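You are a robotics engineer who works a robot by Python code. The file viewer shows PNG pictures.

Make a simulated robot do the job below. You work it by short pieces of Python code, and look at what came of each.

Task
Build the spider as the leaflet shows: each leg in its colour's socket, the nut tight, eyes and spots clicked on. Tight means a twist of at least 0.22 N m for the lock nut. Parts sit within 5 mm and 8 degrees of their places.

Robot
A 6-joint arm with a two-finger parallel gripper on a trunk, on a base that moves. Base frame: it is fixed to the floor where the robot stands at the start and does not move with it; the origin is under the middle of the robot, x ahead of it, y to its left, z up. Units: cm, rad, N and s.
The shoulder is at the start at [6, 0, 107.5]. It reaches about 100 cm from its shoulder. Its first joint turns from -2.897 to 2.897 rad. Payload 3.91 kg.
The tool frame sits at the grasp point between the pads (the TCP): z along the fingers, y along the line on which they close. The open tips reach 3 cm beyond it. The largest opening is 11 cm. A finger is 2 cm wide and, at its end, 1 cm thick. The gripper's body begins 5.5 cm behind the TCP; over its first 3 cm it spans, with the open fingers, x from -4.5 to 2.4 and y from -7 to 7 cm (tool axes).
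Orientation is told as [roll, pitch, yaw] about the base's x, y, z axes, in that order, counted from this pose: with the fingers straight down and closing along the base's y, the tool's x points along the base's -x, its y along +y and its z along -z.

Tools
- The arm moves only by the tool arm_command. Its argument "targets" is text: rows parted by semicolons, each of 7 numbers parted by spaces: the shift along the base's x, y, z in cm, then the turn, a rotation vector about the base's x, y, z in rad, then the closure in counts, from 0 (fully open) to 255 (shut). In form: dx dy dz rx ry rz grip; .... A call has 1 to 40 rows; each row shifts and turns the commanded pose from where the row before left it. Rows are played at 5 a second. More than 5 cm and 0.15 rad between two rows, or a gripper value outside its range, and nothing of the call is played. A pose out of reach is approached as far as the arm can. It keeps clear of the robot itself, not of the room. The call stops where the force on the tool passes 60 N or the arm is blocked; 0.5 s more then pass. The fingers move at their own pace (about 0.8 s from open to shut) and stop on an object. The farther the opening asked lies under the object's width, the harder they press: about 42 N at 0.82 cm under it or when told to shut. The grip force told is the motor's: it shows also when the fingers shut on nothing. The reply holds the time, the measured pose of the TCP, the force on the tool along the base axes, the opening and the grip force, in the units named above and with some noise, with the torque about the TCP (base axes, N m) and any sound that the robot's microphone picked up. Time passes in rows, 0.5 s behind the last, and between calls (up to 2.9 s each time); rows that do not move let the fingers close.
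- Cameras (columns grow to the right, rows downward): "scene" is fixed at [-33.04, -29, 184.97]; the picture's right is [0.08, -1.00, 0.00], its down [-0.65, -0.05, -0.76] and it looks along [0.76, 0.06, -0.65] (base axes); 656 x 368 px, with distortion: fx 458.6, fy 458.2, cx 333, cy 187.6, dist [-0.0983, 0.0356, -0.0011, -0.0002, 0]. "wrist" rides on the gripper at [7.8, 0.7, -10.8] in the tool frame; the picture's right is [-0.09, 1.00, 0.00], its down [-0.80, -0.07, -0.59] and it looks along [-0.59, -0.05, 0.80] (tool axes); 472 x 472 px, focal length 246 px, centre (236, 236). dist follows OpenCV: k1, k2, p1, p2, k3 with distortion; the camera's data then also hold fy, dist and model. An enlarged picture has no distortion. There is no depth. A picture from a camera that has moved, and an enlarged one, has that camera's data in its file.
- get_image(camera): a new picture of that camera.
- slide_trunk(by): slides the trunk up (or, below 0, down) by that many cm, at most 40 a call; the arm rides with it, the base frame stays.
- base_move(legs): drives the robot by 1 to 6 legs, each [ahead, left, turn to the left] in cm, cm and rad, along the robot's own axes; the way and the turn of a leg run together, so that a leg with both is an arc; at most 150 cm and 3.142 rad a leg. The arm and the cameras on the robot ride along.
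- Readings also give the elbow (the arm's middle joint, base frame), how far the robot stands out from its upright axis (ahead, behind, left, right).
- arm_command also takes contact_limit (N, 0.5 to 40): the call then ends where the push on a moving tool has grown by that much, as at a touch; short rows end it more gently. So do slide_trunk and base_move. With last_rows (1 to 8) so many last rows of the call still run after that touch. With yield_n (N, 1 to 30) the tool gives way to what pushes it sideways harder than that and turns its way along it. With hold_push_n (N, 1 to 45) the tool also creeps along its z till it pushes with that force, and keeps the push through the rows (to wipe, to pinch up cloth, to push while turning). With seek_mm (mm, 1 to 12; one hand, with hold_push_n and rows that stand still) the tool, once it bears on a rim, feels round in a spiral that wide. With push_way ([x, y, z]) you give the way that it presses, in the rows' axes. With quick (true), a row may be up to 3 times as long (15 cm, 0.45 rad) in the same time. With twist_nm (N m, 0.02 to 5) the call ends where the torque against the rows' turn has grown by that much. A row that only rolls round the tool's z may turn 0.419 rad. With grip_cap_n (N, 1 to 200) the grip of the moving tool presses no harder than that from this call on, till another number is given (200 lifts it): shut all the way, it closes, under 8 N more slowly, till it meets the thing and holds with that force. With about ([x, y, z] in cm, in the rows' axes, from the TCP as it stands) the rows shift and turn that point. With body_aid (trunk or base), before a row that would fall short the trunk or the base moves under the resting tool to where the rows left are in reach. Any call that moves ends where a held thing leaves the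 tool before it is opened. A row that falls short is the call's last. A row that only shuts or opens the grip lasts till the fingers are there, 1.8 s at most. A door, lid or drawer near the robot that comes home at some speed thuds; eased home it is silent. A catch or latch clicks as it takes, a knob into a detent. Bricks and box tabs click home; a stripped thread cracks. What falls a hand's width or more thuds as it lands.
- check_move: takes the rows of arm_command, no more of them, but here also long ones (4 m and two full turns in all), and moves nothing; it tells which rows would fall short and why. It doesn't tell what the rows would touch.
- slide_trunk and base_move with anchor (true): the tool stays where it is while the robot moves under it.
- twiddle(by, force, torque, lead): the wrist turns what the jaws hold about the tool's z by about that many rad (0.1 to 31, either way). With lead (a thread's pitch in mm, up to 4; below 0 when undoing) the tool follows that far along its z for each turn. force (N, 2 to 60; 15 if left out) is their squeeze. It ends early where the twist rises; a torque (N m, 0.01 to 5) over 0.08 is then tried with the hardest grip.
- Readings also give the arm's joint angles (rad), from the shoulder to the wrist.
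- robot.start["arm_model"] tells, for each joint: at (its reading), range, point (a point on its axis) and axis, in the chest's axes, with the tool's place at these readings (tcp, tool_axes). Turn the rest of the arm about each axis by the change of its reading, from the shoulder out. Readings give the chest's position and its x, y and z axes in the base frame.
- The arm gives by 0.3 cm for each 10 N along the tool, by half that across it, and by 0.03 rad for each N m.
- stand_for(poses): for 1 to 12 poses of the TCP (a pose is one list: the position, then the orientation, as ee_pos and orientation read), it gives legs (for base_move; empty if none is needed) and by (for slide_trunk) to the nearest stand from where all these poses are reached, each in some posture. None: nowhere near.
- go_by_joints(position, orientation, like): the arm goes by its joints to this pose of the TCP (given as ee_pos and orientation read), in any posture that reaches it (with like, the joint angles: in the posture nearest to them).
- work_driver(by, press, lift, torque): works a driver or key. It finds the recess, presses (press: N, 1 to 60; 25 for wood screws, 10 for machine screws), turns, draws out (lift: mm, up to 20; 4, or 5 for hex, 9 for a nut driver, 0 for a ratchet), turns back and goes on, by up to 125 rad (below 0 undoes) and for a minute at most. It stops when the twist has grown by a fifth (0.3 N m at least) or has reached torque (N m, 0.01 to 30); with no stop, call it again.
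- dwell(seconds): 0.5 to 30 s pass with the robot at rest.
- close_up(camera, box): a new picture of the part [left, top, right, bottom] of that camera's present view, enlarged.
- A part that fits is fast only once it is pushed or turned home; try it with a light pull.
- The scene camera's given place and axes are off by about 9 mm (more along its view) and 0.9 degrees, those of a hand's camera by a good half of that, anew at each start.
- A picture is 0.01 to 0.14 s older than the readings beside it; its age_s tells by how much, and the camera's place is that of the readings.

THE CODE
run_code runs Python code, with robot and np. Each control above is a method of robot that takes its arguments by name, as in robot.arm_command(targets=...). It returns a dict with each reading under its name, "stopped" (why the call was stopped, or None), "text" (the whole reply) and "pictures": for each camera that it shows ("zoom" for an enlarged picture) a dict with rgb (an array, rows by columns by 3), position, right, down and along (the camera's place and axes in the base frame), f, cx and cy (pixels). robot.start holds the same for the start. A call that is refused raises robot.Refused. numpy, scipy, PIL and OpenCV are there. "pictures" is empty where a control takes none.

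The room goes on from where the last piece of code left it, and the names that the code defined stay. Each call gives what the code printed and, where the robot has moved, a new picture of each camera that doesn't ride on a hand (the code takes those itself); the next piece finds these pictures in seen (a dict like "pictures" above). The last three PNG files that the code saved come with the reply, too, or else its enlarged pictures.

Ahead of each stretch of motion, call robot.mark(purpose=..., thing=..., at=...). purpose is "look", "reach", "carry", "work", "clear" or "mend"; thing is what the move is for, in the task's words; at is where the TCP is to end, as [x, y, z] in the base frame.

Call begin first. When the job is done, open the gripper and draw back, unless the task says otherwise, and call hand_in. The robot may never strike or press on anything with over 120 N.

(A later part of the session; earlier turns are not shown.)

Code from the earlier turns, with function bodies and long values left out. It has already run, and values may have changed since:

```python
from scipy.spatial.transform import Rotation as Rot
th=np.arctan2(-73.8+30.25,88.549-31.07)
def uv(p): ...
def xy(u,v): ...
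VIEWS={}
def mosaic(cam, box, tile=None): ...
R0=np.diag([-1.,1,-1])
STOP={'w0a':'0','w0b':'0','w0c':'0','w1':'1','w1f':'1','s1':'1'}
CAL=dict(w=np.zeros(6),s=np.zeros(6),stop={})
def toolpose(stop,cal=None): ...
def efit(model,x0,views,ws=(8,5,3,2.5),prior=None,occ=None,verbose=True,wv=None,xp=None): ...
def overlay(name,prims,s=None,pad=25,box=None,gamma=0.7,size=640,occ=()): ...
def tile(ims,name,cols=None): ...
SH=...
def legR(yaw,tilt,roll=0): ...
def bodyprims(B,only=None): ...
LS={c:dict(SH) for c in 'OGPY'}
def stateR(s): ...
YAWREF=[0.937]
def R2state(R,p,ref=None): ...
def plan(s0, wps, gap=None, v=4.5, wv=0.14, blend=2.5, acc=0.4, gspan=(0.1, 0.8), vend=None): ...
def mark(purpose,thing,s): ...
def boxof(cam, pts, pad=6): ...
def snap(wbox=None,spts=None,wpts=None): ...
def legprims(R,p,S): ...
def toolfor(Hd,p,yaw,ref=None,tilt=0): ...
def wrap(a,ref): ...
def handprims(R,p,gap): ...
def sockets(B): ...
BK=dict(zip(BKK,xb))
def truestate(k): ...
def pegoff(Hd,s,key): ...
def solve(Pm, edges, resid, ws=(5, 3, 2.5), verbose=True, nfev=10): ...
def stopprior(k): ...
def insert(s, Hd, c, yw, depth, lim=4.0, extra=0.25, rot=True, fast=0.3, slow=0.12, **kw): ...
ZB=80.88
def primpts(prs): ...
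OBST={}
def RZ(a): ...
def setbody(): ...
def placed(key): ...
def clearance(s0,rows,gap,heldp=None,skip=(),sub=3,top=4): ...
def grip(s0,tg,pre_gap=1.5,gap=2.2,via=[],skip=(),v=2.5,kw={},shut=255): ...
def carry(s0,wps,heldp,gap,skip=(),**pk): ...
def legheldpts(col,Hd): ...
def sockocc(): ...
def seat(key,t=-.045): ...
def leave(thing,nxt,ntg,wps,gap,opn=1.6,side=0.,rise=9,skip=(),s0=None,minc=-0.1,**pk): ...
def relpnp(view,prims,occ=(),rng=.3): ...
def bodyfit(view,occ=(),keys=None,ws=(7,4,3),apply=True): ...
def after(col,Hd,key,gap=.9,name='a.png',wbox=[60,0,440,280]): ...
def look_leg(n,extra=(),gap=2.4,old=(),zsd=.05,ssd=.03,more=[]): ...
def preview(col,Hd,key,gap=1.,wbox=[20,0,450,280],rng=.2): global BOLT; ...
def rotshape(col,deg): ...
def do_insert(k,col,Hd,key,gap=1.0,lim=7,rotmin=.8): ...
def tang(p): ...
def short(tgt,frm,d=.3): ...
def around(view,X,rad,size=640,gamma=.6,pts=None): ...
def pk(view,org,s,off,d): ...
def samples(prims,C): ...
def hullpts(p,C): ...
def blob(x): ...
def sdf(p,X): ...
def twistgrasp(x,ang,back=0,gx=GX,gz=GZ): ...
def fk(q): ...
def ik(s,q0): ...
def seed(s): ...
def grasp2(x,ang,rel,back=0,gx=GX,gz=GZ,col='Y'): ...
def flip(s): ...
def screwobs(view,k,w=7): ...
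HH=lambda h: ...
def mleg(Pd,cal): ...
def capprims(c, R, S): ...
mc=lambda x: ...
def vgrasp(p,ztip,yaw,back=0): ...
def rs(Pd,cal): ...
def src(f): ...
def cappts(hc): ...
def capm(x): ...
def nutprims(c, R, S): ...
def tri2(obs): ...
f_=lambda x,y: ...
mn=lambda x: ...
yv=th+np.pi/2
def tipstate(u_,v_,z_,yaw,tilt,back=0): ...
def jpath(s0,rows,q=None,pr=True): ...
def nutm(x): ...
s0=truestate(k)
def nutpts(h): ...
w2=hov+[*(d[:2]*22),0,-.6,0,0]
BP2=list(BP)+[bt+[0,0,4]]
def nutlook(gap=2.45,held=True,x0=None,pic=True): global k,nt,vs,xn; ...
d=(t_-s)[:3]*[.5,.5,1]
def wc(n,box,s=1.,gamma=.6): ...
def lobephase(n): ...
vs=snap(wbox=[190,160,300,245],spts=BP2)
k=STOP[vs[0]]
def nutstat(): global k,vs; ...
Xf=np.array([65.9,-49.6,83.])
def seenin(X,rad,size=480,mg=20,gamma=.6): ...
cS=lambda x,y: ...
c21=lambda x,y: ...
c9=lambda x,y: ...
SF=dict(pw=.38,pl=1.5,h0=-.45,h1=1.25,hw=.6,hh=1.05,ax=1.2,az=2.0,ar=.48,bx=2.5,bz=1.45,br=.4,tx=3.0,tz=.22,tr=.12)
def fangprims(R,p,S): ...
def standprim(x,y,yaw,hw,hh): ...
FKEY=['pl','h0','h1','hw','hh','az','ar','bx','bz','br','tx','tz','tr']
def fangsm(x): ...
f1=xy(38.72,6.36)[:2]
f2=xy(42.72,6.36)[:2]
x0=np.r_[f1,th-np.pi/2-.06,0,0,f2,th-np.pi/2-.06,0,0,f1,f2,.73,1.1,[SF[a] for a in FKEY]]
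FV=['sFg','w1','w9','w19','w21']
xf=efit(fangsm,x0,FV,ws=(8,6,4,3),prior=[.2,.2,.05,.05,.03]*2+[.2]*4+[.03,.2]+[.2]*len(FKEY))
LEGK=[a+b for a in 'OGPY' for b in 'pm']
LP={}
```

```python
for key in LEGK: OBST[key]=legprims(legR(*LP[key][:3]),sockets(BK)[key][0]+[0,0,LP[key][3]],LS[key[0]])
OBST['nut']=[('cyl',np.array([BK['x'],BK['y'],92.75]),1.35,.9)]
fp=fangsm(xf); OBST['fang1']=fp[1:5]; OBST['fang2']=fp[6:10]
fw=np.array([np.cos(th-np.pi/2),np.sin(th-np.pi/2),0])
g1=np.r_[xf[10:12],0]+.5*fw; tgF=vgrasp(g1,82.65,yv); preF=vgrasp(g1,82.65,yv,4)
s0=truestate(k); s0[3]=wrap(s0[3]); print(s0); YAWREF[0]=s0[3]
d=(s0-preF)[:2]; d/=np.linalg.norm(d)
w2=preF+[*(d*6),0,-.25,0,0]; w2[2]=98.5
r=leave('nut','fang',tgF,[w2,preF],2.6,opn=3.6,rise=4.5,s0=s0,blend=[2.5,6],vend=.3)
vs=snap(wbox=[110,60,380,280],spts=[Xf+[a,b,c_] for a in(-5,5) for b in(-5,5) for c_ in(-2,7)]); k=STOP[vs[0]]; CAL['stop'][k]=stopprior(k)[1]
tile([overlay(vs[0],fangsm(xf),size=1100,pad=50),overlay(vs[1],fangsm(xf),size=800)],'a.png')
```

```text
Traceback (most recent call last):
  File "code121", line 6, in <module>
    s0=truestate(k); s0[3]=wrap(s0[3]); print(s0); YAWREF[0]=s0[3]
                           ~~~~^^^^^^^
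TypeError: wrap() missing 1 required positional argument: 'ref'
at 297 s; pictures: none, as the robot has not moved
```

```python
s0=truestate(k); s0[3]=wrap(s0[3],-1); print(s0); YAWREF[0]=s0[3]
d=(s0-preF)[:2]; d/=np.linalg.norm(d)
w2=preF+[*(d*6),0,-.25,0,0]; w2[2]=98.5
r=leave('nut','fang',tgF,[w2,preF],2.6,opn=3.6,rise=4.5,s0=s0,blend=[2.5,6],vend=.3)
vs=snap(wbox=[110,60,380,280],spts=[Xf+[a,b,c_] for a in(-5,5) for b in(-5,5) for c_ in(-2,7)]); k=STOP[vs[0]]; CAL['stop'][k]=stopprior(k)[1]
tile([overlay(vs[0],fangsm(xf),size=1100,pad=50),overlay(vs[1],fangsm(xf),size=800)],'a.png')
```

```text
[ 58.273 -25.183  95.059  -1.144   0.009  -0.   ]
  clearance [('nut', (0.39, 0)), ('cap', (0.8, 0)), ('bolt', (1.41, 0)), ('Gp', (1.89, 8))] of 18
t 302.5 stop None ee [65.28, -48.74, 89.3] [0.001, 0.005, 0.91] F [-0.1, 0.5, 0.3] T [0.03, -0.02, -0.04] gap 2.6 0.1 q [0.04, 0.67, 0.0, 2.002, 0.002, 0.473, -0.016] ["joints allow a turn about the tool's z of: [2.967, -2.967]"]
rows 18 err [ 0.08   0.151 -0.317] [-0.658 -0.128 -0.005]
snap ['w53', 's53']
at 303 s; pictures: scene
```

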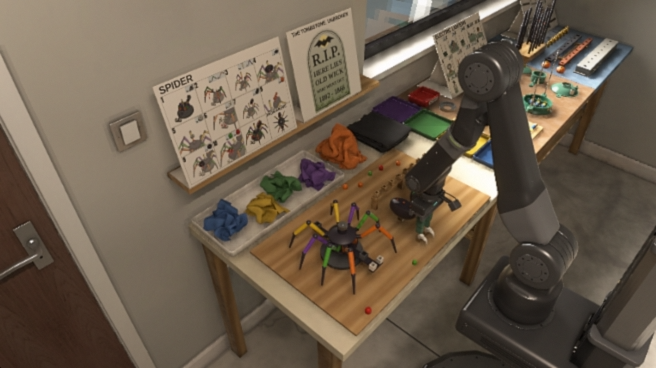

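```python
x0=xf.copy(); x0[0:2]=xf[10:12]; x0[5:7]=xf[12:14]; x0[[2,7]]=th-np.pi/2; x0[[3,8]]=-.05; x0[[4,9]]=0
SFk=dict(zip(FKEY,range(16,16+len(FKEY)))); x0[SFk['h0']]=-.4; x0[SFk['h1']]=1.25; x0[SFk['pl']]=1.7
sd=np.r_[[.2,.2,.05,.08,.04]*2,[.2]*4,.02,.1,[.15]*len(FKEY)]
FV=['sFg','w1','w9','w19','w21','w53','s53']
Pm={'f':(x0,x0,sd)}
for n in('1','9','19','21','53'): Pm['stop:'+n]=stopprior(n)
hnd=handprims(*toolpose(k),2.6)
edges=[(n,lambda P,cal:fangsm(P['f']),hnd if n in('w53','s53') else (),1.) for n in FV]
def res_(P,cal):
    x=P['f']; o=[]
    for i in(0,1):
        a=x[5*i:5*i+5]; pc=np.array([a[0],a[1],ZB])+legR(*a[2:5])@[0,0,.6]; o+=list((pc[:2]-x[10+2*i:12+2*i])/.02)
    return o
Pd,sg=solve(Pm,edges,res_,ws=(10,6,4,3,2.5))
xf=Pd['f']; print(xf[:16],np.degrees(xf[[2,3,4,7,8,9]]),dict(zip(FKEY,np.round(xf[16:],2).tolist())))
tile([overlay(n,fangsm(xf),size=640) for n in FV if n!='sFg'],'a.png',3)
```

```text
edges [('sFg', 156, 0.27), ('w1', 172, 0.5), ('w9', 150, 0.28), ('w19', 163, 0.28), ('w21', 168, 0.45), ('w53', 141, 0.49), ('s53', 137, 0.26)]
  pts [-0.2  0.3  0.1  0.6]
[ 65.657 -48.457  -2.221  -0.056  -0.003  68.824 -50.9    -2.223  -0.056  -0.011  65.642 -48.491  68.807 -50.943   0.724   0.989] [-127.233   -3.212   -0.183 -127.38    -3.2     -0.628] {'pl': 1.81, 'h0': -0.46, 'h1': 1.19, 'hw': 0.59, 'hh': 1.06, 'az': 2.26, 'ar': 0.52, 'bx': 2.29, 'bz': 1.84, 'br': 0.4, 'tx': 3.08, 'tz': 0.27, 'tr': 0.08}
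at 303 s; pictures: a.png
```

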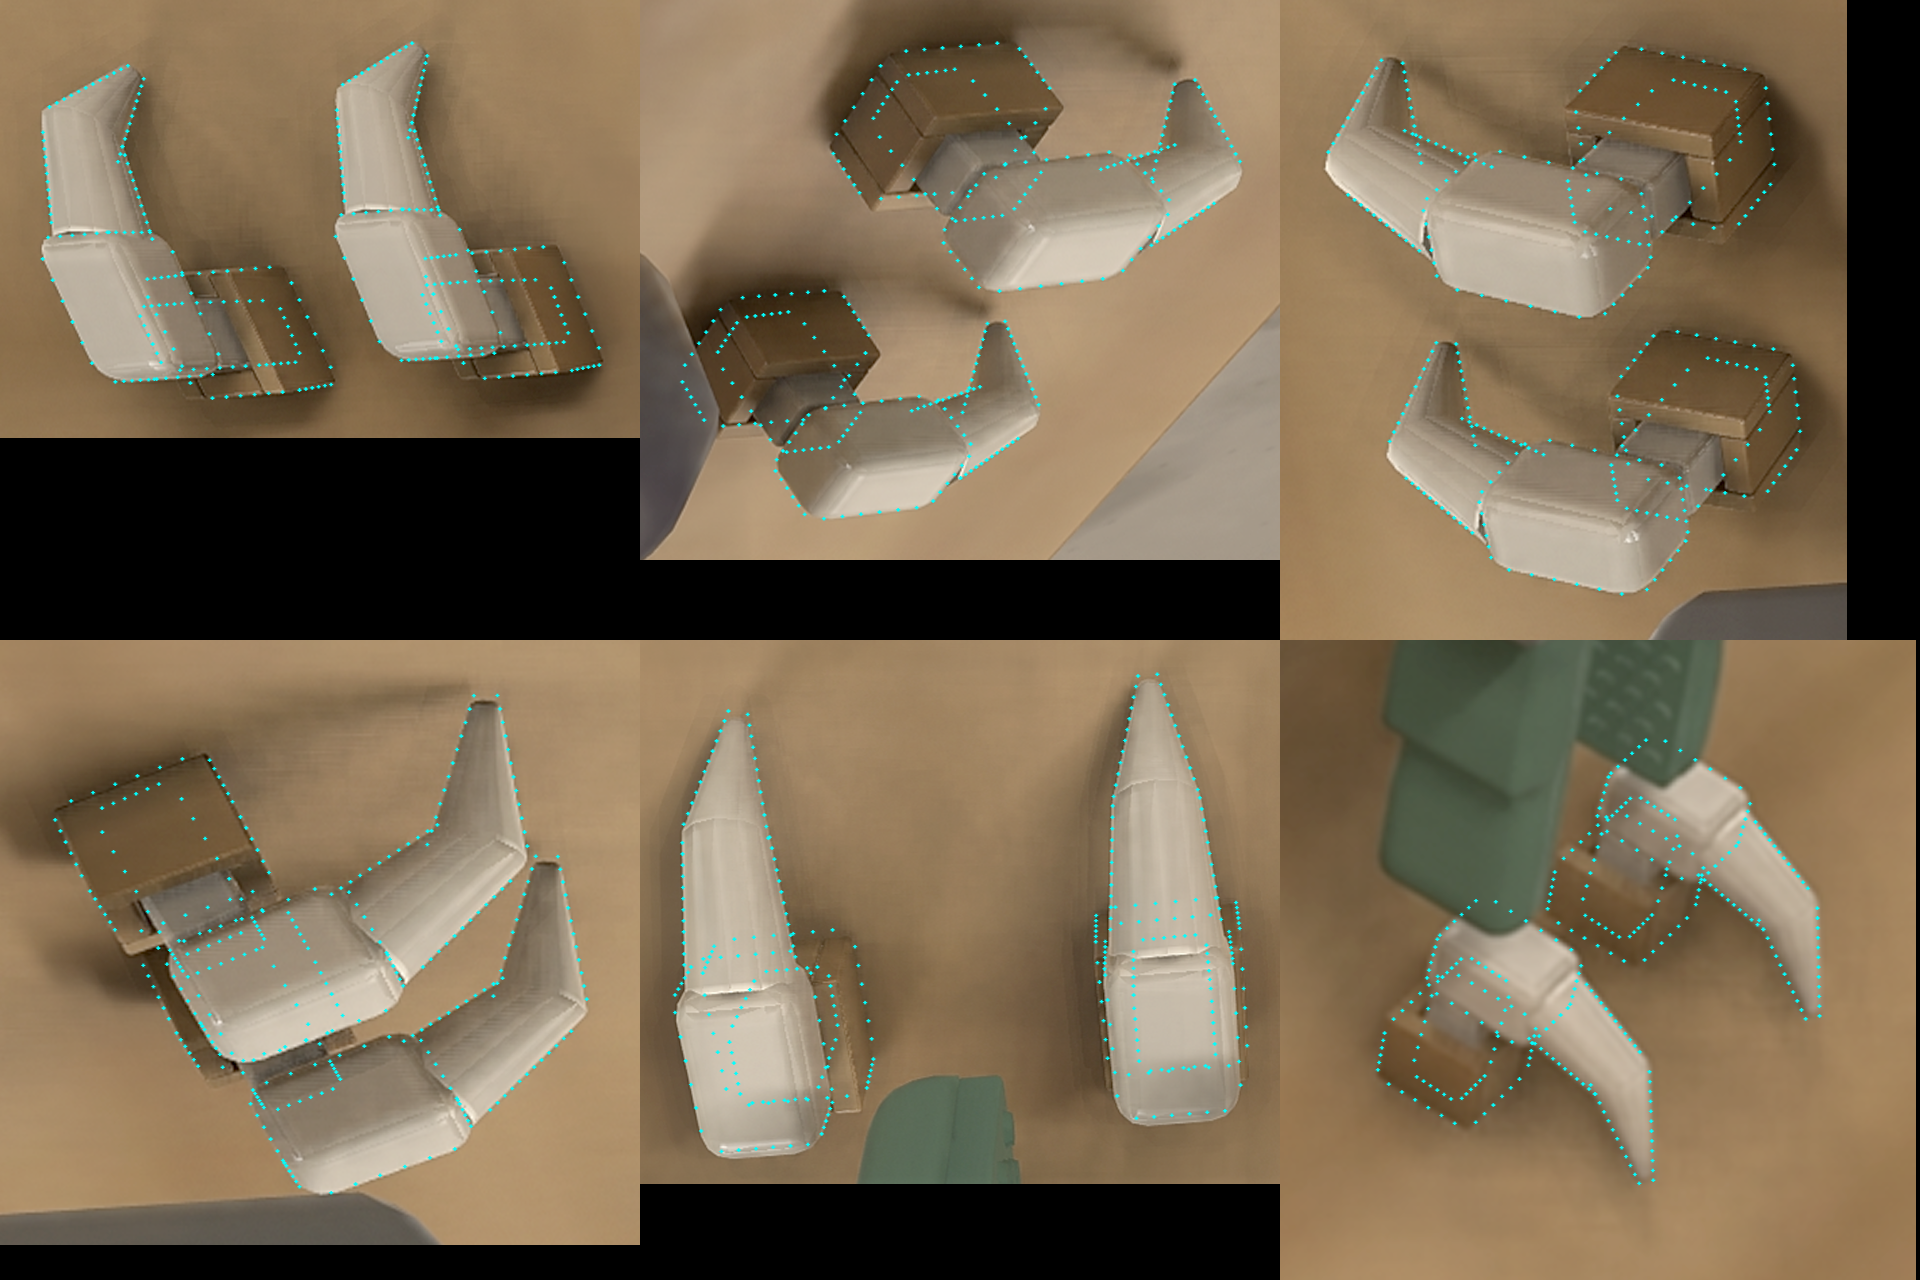

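```python
def fangprims(R,p,S):
    Wd=lambda x,z: p+R@np.array([x,0,z])
    return [('box',Wd(0,S['pl']/2),R,np.array([S['pw'],S['pw'],S['pl']/2]),0.05),('box',Wd((S['h0']+S['h1'])/2,S['pl']+S['hh']/2),R,np.array([(S['h1']-S['h0'])/2,S['hw'],S['hh']/2]),0.2),
      ('cone',Wd(S['ax'],S['az']),Wd(S['bx'],S['bz']),S['ar'],S['br']),('cone',Wd(S['bx'],S['bz']),Wd(S['tx'],S['tz']),S['br'],S['tr']),('circ',Wd(S['tx'],S['tz']),R@Rot.from_euler('y',np.arctan2(S['bx']-S['tx'],S['bz']-S['tz'])).as_matrix(),S['tr'])][:4]
x0=xf.copy(); x0[15]=1.2; x0[SFk['h0']]=-.53; x0[SFk['tr']]=.11; x0[SFk['tz']]=.33;x0[SFk['tx']]=3.05
sd[15]=.03
Pm={'f':(x0,x0,sd)}
for n in('1','9','19','21','53'): Pm['stop:'+n]=stopprior(n)
Pd,sg=solve(Pm,edges,res_,ws=(4,3,2.5,2))
xf=Pd['f']; print(xf[:16],np.degrees(xf[[2,3,4,7,8,9]]),dict(zip(FKEY,np.round(xf[16:],2).tolist())), Pd['stop:53'], stopprior('53')[1])
tile([overlay(n,fangsm(xf),size=950) for n in ('w9','w19','w21','w53')],'a.png',2)
```

```text
edges [('sFg', 152, 0.28), ('w1', 173, 0.32), ('w9', 152, 0.32), ('w19', 164, 0.25), ('w21', 166, 0.47), ('w53', 147, 0.47), ('s53', 132, 0.26)]
  pts [-0.2  0.2  0.1 -0.1]
[ 65.659 -48.468  -2.226  -0.065   0.002  68.833 -50.918  -2.228  -0.065   0.001  65.639 -48.502  68.807 -50.946   0.724   1.214] [-127.551   -3.734    0.124 -127.667   -3.732    0.085] {'pl': 1.8, 'h0': -0.5, 'h1': 1.16, 'hw': 0.57, 'hh': 1.12, 'az': 2.28, 'ar': 0.52, 'bx': 2.26, 'bz': 1.87, 'br': 0.41, 'tx': 3.07, 'tz': 0.34, 'tr': 0.09} [-0.001  0.001  0.    -0.077 -0.155 -0.036] [-0.001  0.001 -0.    -0.052  0.    -0.016]
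at 303 s; pictures: a.png
```

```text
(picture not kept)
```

```python
SF.update(dict(zip(FKEY,xf[16:]))); fp=fangsm(xf); OBST['fang1']=fp[1:4]; OBST['fang2']=fp[6:9]; OBST['stands']=[fp[4],fp[9]]
XF=[np.r_[xf[5*i:5*i+2],ZB,xf[5*i+2:5*i+5]] for i in(0,1)]
def fanggrasp(x,back=0):
    Rf=legR(*x[3:6]); p=x[:3]+Rf@[.35,0,1.9+3+back]; return R2state(Rf@RZ(np.pi)@R0,p,yv)
tgF=fanggrasp(XF[0]); s0=truestate(k); print(s0,tgF)
r=grip(s0,tgF,pre_gap=1.8,gap=2.6)
vs=snap(wbox=[170,100,320,260],spts=[Xf+[a,b,c_] for a in(-4,4) for b in(-4,4) for c_ in(-2,3)]); k=STOP[vs[0]]; CAL['stop'][k]=stopprior(k)[1]
RH0=R0.T@RZ(np.pi)
def fangheld(x,kk=None,cal=None):
    R,p=toolpose(kk or k,cal); return R@RH0@legR(*x[3:6]),p+R@x[:3]
def fangh(x): return fangprims(*fangheld(x),SF)
h0=np.array([-.35,0,4.9,0,0,0.]); hnd=handprims(*toolpose(k),r['finger_gap'])
xh=efit(fangh,h0,[vs[0]],ws=(12,8,5,3),prior=[.2,.05,.15,.02,.02,.01],occ={vs[0]:hnd}); print(xh, np.degrees(xh[3:]), fangheld(xh)[1]-XF[0][:3],truestate(k)-tgF)
tile([overlay(vs[0],fangh(xh),size=900,pad=80),overlay(vs[1],fangh(xh),size=800,pad=60)],'a.png')
```

```text
[ 65.306 -48.896  89.296   0.911  -0.004   0.   ] [ 65.244 -48.991  85.747   0.915   0.065  -0.002]
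  clearance [('fang1', (0.72, 2)), ('stands', (0.86, 3)), ('fang2', (1.13, 3)), ('board', (1.8, 3))] of 4
t 305.0 stop None ee [65.21, -48.97, 85.88] [-0.001, -0.061, 0.911] F [-0.7, -1.2, 0.3] T [-0.07, 0.1, 0.0] gap 1.07 41.7 q [0.042, 0.761, 0.0, 2.046, 0.0, 0.272, -0.017] ['mean force: [-0.89, -0.57, -0.09]', "joints allow a turn about the tool's z of: [2.967, -2.967]"]
snap ['w54', 's54']
  fit {'w54': (45, 0.09)}
[-0.266  0.057  4.679 -0.004  0.    -0.026] [-0.244  0.006 -1.511] [-0.117 -0.032  0.362] [ 0.001  0.024  0.15  -0.003 -0.004  0.001]
at 305 s; pictures: scene, a.png
```

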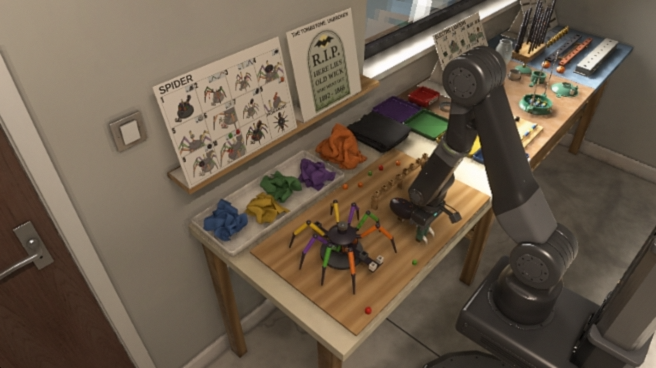

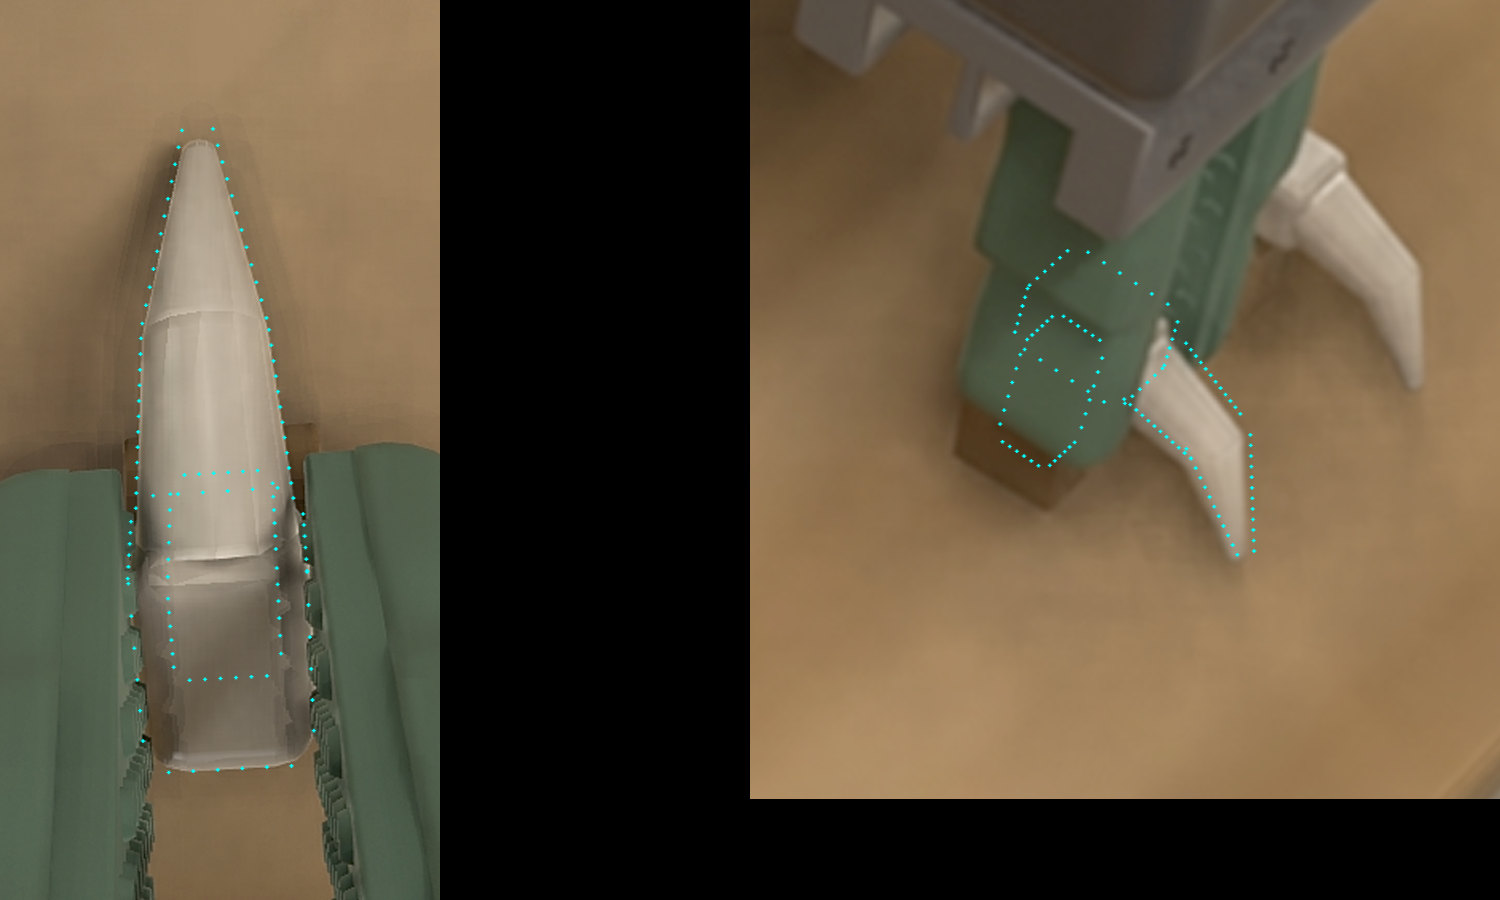

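```python
xh=efit(fangh,[-.35,0,5.02,0,0,0],[vs[0]],ws=(12,8,5,3),prior=[.2,.01,.01,.01,.01,.003],occ={vs[0]:hnd}); print(xh, np.degrees(xh[3:]), fangheld(xh)[1]-XF[0][:3])
print({q:uv(sockets(BK)[q][0]) for q in('Fp','Fm')})
def fangHd(x): return (RH0@legR(*x[3:6]),np.array(x[:3]))
def fangcarry(key,name,xh,s0,zt=93.):
    c,yw,_,_=sockets(BK)[key]; Hd=fangHd(xh); tgt=toolfor(Hd,c+[0,0,.8],yw,ref=yv); hov=short(tgt,s0,.25)
    hp=primpts(fangprims(Hd[0],Hd[1],SF)); OBST.pop(name,None)
    up=stateR(s0)[:,2]*-1; w1=s0+[*(up*3),0,0,0]
    mid=(s0+hov)/2; mid[:2]+=fw[:2]*3.0; mid[2]=hov[2]+.5
    w3=hov+[*(np.array([np.cos(th),np.sin(th),0])*1.5+fw*.7),0,0,0]+[0,0,1.2,0,0,0]
    wps=[w1,mid,w3,hov]; pk=dict(blend=[1.2,6,1.2],vend=.25,acc=.3)
    rows=plan(s0,wps,**pk); o=clearance(s0,rows,1.1,hp,skip=['stands','board'],top=5)
    assert o[0][1][0]>.4
    mark('carry','fang',tgt-[0,0,2.4,0,0,0]); return carry(s0,wps,hp,1.1,skip=['stands','board'],**pk)
keyF=max(('Fp','Fm'),key=lambda q:uv(sockets(BK)[q][0])[0]); print(keyF)
r=fangcarry(keyF,'fang1',xh,truestate(k))
vs=snap(wbox=[120,80,370,290],spts=BP2); k=STOP[vs[0]]; CAL['stop'][k]=stopprior(k)[1]
tile([overlay(vs[0],fangh(xh)+bodyprims(BK,['H','Fp','Fm']),size=900,pad=80),overlay(vs[1],fangh(xh)+bodyprims(BK,['H','Fp','Fm']),size=900,pad=30)],'a.png')
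```

```text
fit {'w54': (38, 0.86)}
[ 0.542  0.001  5.02  -0.017  0.556 -0.   ] [-0.999 31.832 -0.001] [-0.554 -0.688 -0.027]
{'Fp': array([20.344,  8.002]), 'Fm': array([17.138,  7.962])}
Fp
  clearance [('body', (0.8, 7)), ('fang2', (1.9, 0)), ('Op', (3.02, 5)), ('abd', (4.31, 0)), ('Om', (7.22, 7))] of 8
  clearance [('body', (0.8, 7)), ('fang2', (1.9, 0)), ('Op', (3.02, 5)), ('abd', (4.31, 0))] of 8
CHECK: would fall short: row 4, 5, 6, 7, 8 (row 4: the arm can't take that pose from this posture; short by 2.6 cm and 0.07 rad; another posture of the arm reaches the last pose; with body_aid the robot looks for a place from which the rows are in reach)
Traceback (most recent call last):
  File "code126", line 15, in <module>
    r=fangcarry(keyF,'fang1',xh,truestate(k))
  File "code126", line 13, in fangcarry
    mark('carry','fang',tgt-[0,0,2.4,0,0,0]); return carry(s0,wps,hp,1.1,skip=['stands','board'],**pk)
                                                     ~~~~~^^^^^^^^^^^^^^^^^^^^^^^^^^^^^^^^^^^^^^^^^^^^
  File "code37", line 10, in carry
    rows=plan(s0,wps,**pk); o=clearance(s0,rows,gap,heldp,skip=skip); check(rows)
                                                                      ~~~~~^^^^^^
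  File "code37", line 4, in check
    if 'every row is in reach' not in c: print('CHECK:',c); raise RuntimeError('check')
                                                            ^^^^^^^^^^^^^^^^^^^^^^^^^^^
RuntimeError: check
at 305 s; pictures: scene
```

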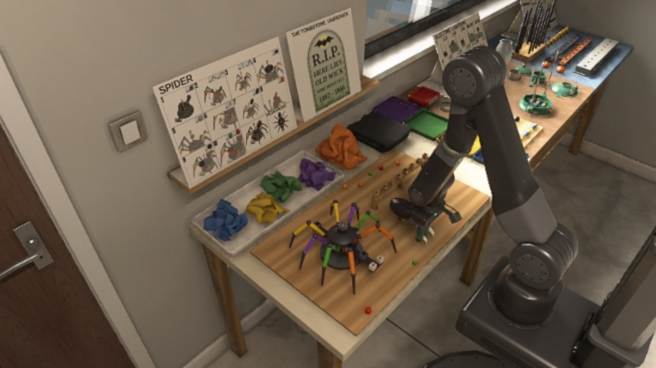

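```python
def tipcirc(R,p,S):
    return ('sph',p+R@np.array([S['tx']-.06,0,S['tz']+.12]),.115)
def fang5(R,p): return fangprims(R,p,SF)
def heldsolve(vs,x0,sd,gap,world=None,body=None,ws=(8,5,3,2.5),model=None,pose=None,shape=None):
    kk=STOP[vs[0]]; model=model or fang5; pose=pose or fangheld; hnd=handprims(*toolpose(kk),gap)
    Pm={'h':(np.array(x0,float),np.array(x0,float),np.array(sd,float)),'stop:'+kk:stopprior(kk)}
    fn=lambda P,cal:model(*pose(P['h'],kk,cal))
    edges=[(vs[0],fn,hnd,1.),(vs[1],fn,hnd+sockocc(),1.)]
    if body: edges.append((vs[0],lambda P,cal:bodyprims(BK,body),hnd+sockocc()+model(*pose(x0,kk)),1.))
    def rs_(P,cal):
        if world is None: return [0.]
        R,p=pose(P['h'],kk,cal); return list((p-world[:3])/[.03,.03,.02])+list(Rot.from_matrix(R@legR(*world[3:6]).T).as_rotvec()/.01)
    Pd,sg=solve(Pm,edges,rs_,ws=ws); x=Pd['h']; print('  held',x[:3],np.degrees(x[3:6]),'sd',sg['h'][:3],'stop',Pd['stop:'+kk]-stopprior(kk)[1]); return x
xh=heldsolve(vs,[-.35,0,5.0,0,0,0],[.2,.02,.2,.01,.02,.005],1.07,world=XF[0])
tile([overlay(vs[0],fangh(xh),size=900,pad=80),overlay(vs[1],fangh(xh),size=800,pad=60)],'a.png')
```

```text
edges [('w54', 47, 0.83), ('s54', 38, 0.48)]
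  pts [ 1.  -1.   1.4 -0.4  1.2 -1. ]
  held [-0.408  0.017  4.93 ] [-0.432  0.386 -0.316] sd [0.035 0.012 0.051] stop [-0.    -0.     0.     0.019 -0.098 -0.093]
at 305 s; pictures: a.png
```

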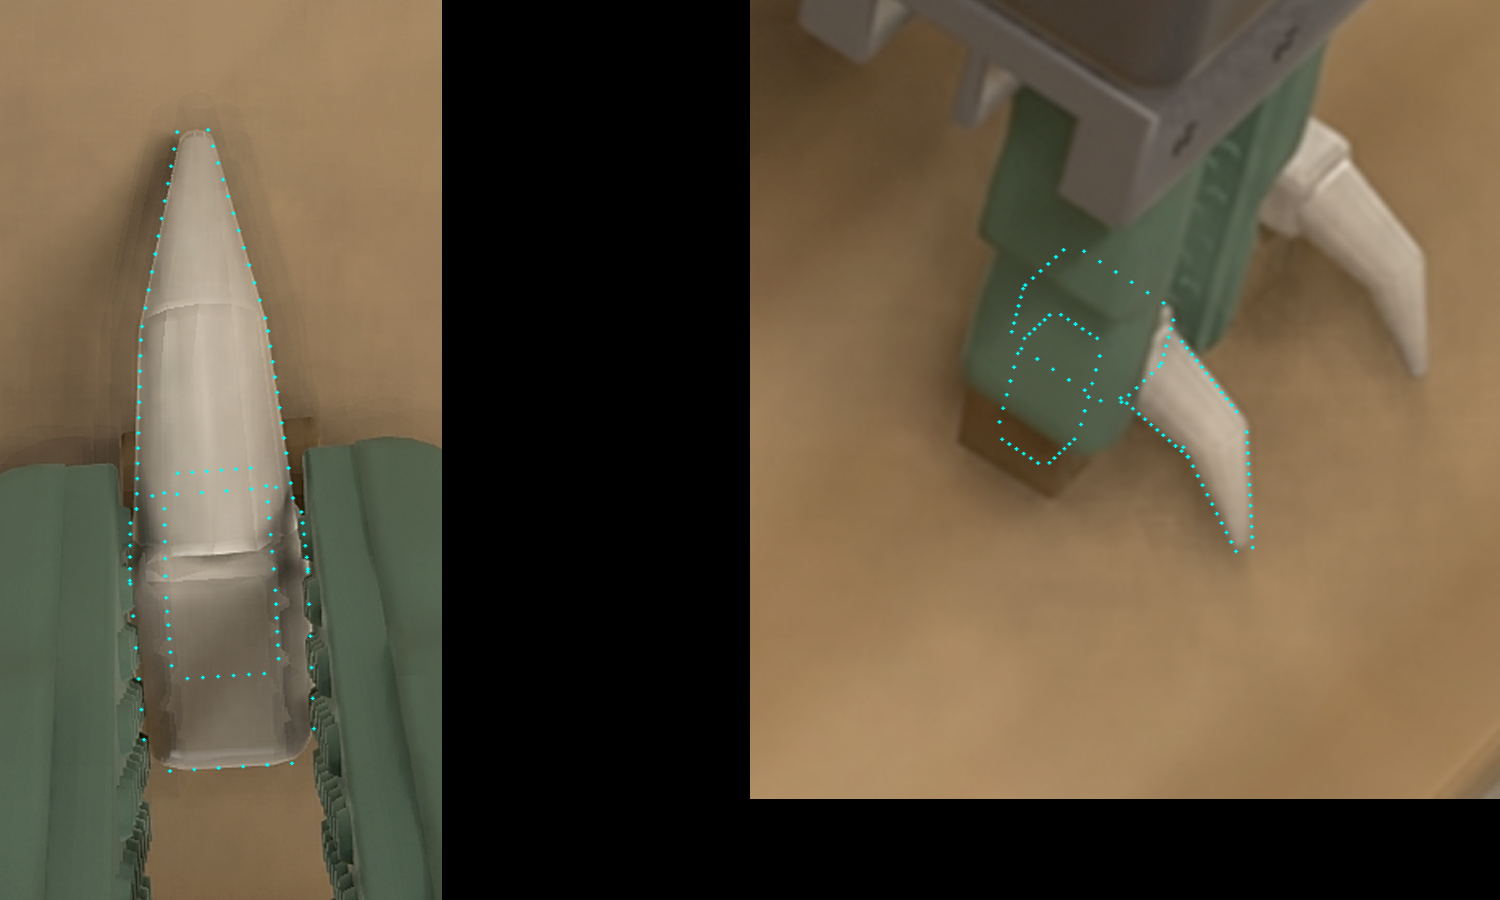

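```python
xh0=xh.copy(); r=fangcarry(keyF,'fang1',np.r_[xh[0],0,xh[2],0,0,0],truestate(k))
vs=snap(wbox=[120,80,370,290],spts=BP2); k=STOP[vs[0]]; CAL['stop'][k]=stopprior(k)[1]
tile([overlay(vs[0],fangh(xh)+bodyprims(BK,['H','Fp','Fm']),size=900,pad=80),overlay(vs[1],fangh(xh)+bodyprims(BK,['H','Fp','Fm']),size=900,pad=30)],'a.png')
```

```text
clearance [('body', (0.8, 7)), ('fang2', (1.83, 0)), ('Op', (2.88, 4)), ('abd', (4.36, 0)), ('Om', (4.95, 7))] of 8
  clearance [('body', (0.8, 7)), ('fang2', (1.83, 0)), ('Op', (2.88, 4)), ('abd', (4.36, 0))] of 8
t 307.8 stop None ee [52.13, -36.46, 93.0] [-0.003, -0.007, 0.935] F [-0.3, -0.1, -0.3] T [0.02, -0.02, -0.03] gap 1.07 41.8 q [-0.445, 0.604, 0.0, 1.923, -0.007, 0.607, 0.454] ["joints allow a turn about the tool's z of: [2.443, -3.491]"]
snap ['w55', 's55']
at 308 s; pictures: scene, a.png
```

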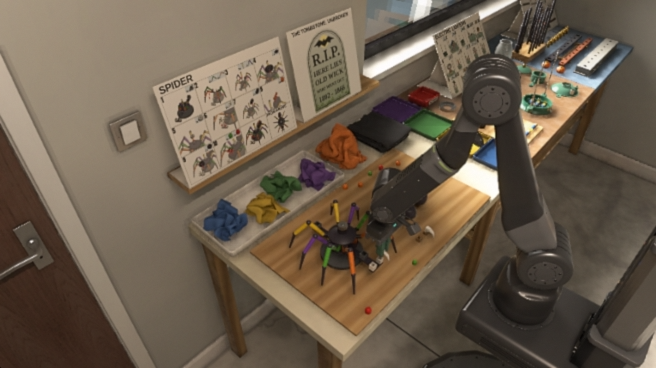

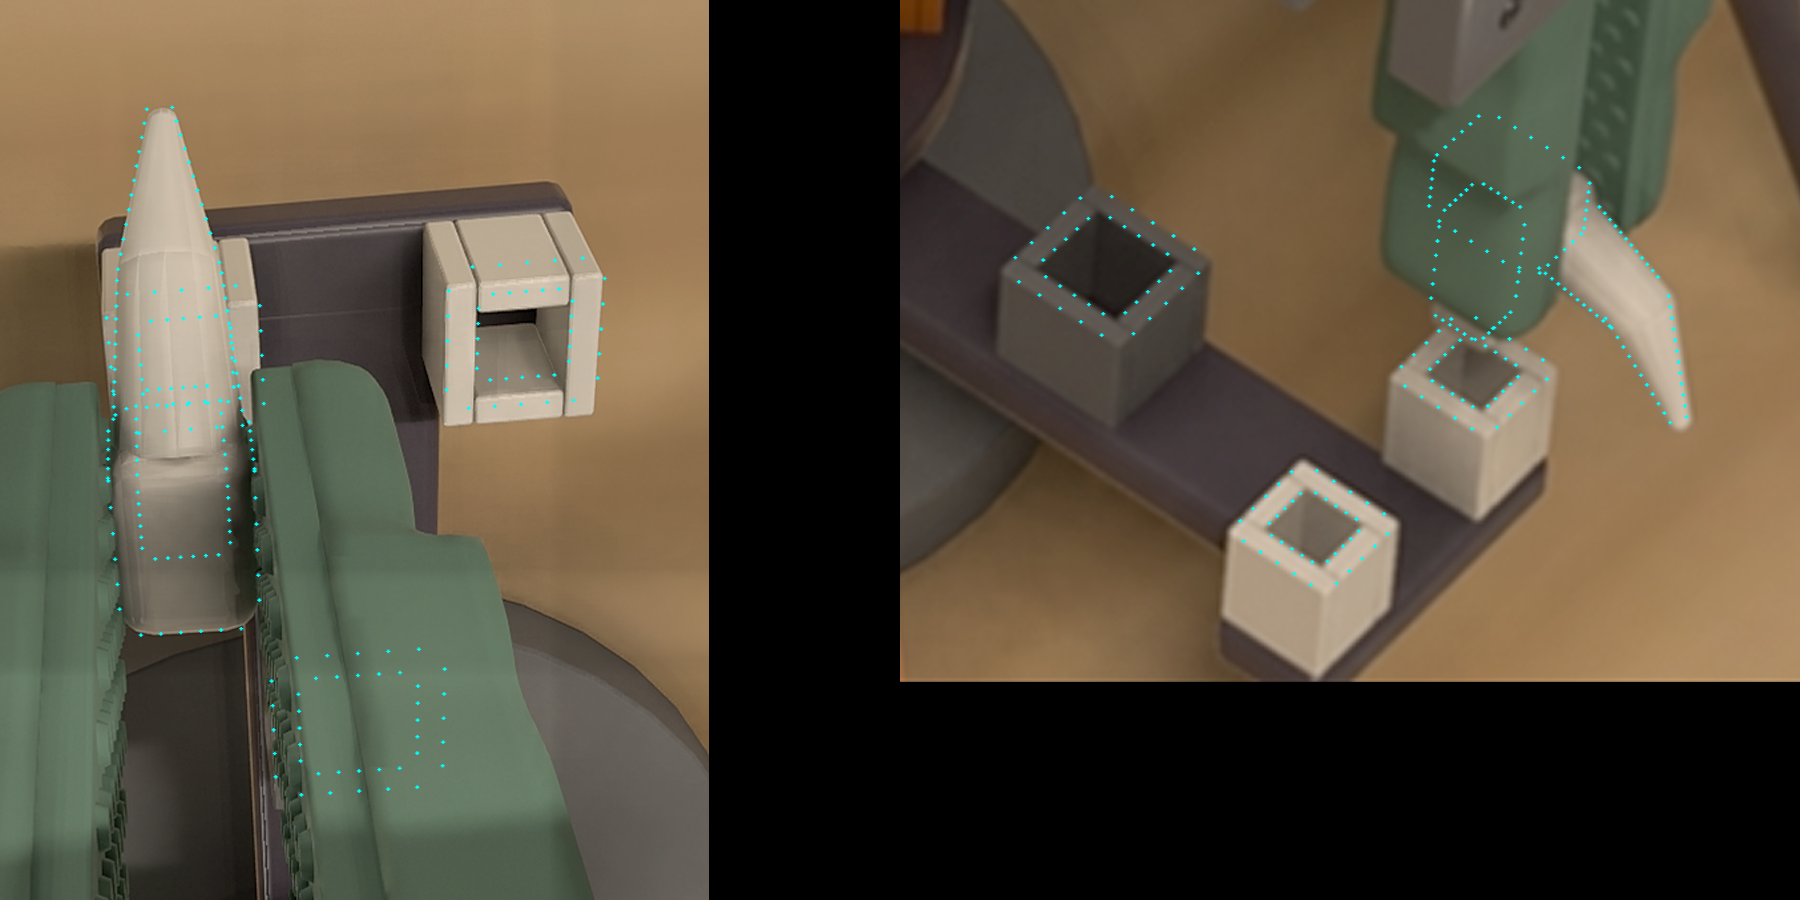

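```python
hnd=handprims(*toolpose(k),1.07)
_=bodyfit(vs[1],keys=['H','A','Fm'],occ=hnd)
relpnp(vs[0],bodyprims(BK,['Fm']),occ=hnd+fangh(xh))
xh=heldsolve(vs,xh0,[.04,.015,.05,.008,.015,.005],1.07,body=['Fm','Fp'],ws=(6,4,3,2.5))
pegoff(fangHd(xh),truestate(k),keyF)
tile([overlay(vs[0],fangh(xh)+bodyprims(BK,['Fp','Fm']),size=900,pad=40),overlay(vs[1],fangh(xh)+bodyprims(BK,['Fp']),size=900,pad=20)],'a.png')
around(vs[1],sockets(BK)[keyF][0]+[0,0,1],1.5,size=800).save('b.png')
```

```text
fit {'s55': (115, 0.19)}
  body shift s55 [-0.     0.002] -0.008285338766412492
  coarse (np.float64(6.0), array([0.095, 0.088, 0.056]))
  edges [('w55', 45, 0.28), ('s55', 39, 0.36), ('w55', 45, 0.26)]
  pts [0.]
  held [-0.406  0.016  4.921] [-0.65   0.48  -0.508] sd [0.023 0.011 0.034] stop [-0.     0.     0.    -0.105 -0.083 -0.064]
  peg in socket frame [-0.056  0.071  0.852] angles zyx [-0.586 -0.097 -0.365]
s55 org [492, 263] s 12.5
at 308 s; pictures: a.png, b.png
```

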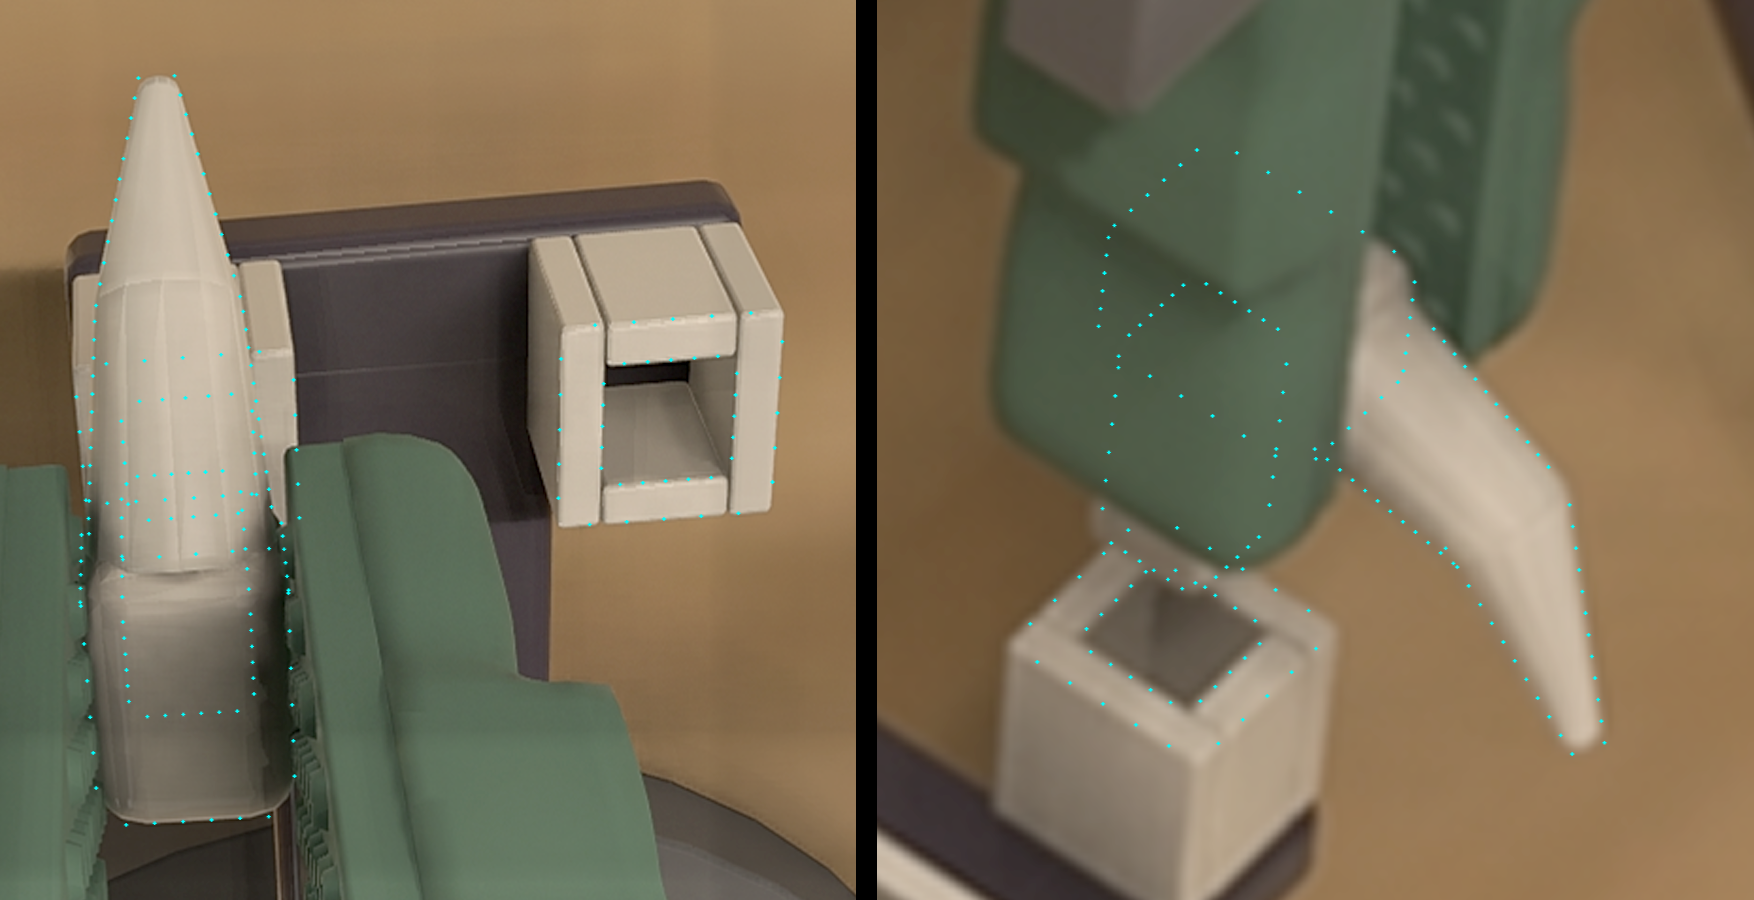

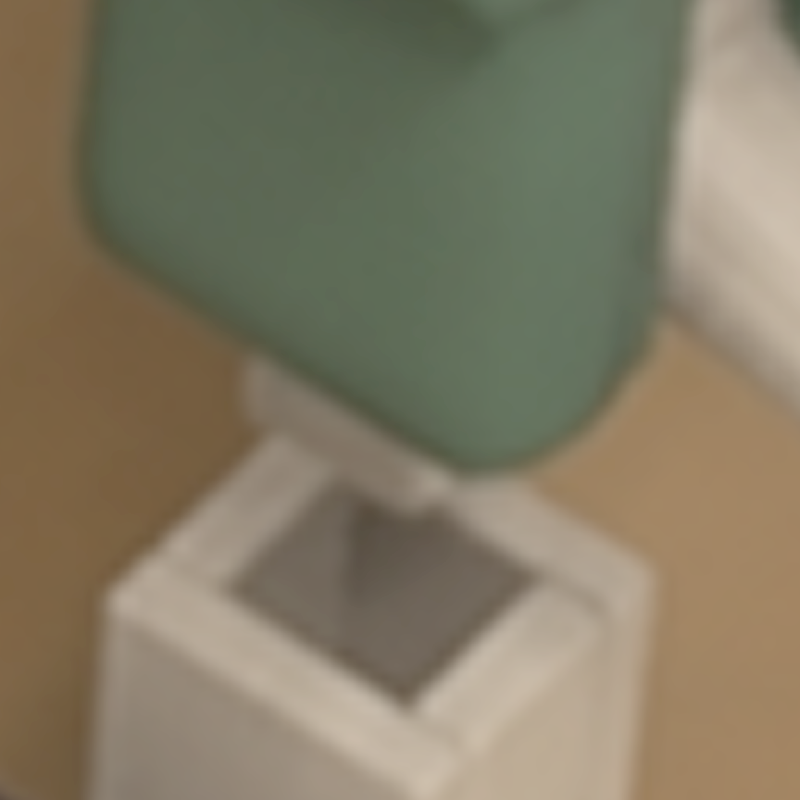

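```python
xh1=xh.copy(); xh1[0]-=.055
c,yw,_,_=sockets(BK)[keyF]; s=truestate(k); Rs=RZ(yw)
pegoff(fangHd(xh1),s,keyF)
r=insert(s,fangHd(xh1),c+Rs@[0,.03,0],yw,1.6,lim=6,rot=False)
def fanglook(bk,gap=1.07,pic=True,key=None):
    global vs,k,xh
    vs=snap(wbox=[140,90,360,270],spts=BP2); k=STOP[vs[0]]; CAL['stop'][k]=stopprior(k)[1]; hnd=handprims(*toolpose(k),gap)
    _=bodyfit(vs[1],keys=[q for q in ['H','A','Fm'] if q not in OBST and q!=keyF],occ=hnd)
    relpnp(vs[0],bk(),occ=hnd+fangh(xh))
fanglook(lambda:bodyprims(BK,['Fm']))
xh=heldsolve(vs,xh,[.03,.015,.03,.008,.015,.005],1.07,body=['Fm','Fp'],ws=(6,4,3,2.5))
pegoff(fangHd(xh),truestate(k),keyF)
tile([overlay(vs[0],fangh(xh)+bodyprims(BK,['Fp','Fm']),size=900,pad=40),overlay(vs[1],fangh(xh)+bodyprims(BK,['Fp']),size=900,pad=30)],'a.png')
```

```text
peg in socket frame [-0.111  0.071  0.853] angles zyx [-0.586 -0.097 -0.365]
  insert d [-0.099 -0.065  0.   ] rot [0. 0. 0.] h 0.85 rows 17
t 312.0 stop stopped in row 18: the force on the tool changed by as much as was asked; the commanded pose now lies on the row's line, as far along as the tool got ee [51.96, -36.48, 90.45] [0.001, -0.007, 0.936] F [-0.9, 0.8, 2.1] T [0.02, 0.02, -0.04] gap 1.07 42.3 q [-0.447, 0.665, 0.0, 1.936, -0.007, 0.534, 0.456] ["joints allow a turn about the tool's z of: [2.443, -3.491]", "stopped in row 18: the force on the tool changed by as much as was asked; the commanded pose now lies on the row's line, as far along as the tool got"]
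  went 2.4370284110326423 of 2.452722030215446
snap ['w56', 's56']
  fit {'s56': (115, 0.18)}
  body shift s56 [0.001 0.   ] 0.008052952454025887
  coarse (np.float64(5.999703132249324), array([0.083, 0.071, 0.053]))
  edges [('w56', 44, 0.39), ('s56', 39, 0.39), ('w56', 33, 0.28)]
  pts [0.]
  held [-0.391  0.013  4.909] [-0.634  0.595 -0.601] sd [0.021 0.012 0.026] stop [-0.     0.     0.    -0.092 -0.078 -0.041]
  peg in socket frame [ 0.017  0.036 -1.613] angles zyx [-0.562 -0.131 -0.597]
at 312 s; pictures: scene, a.png
```

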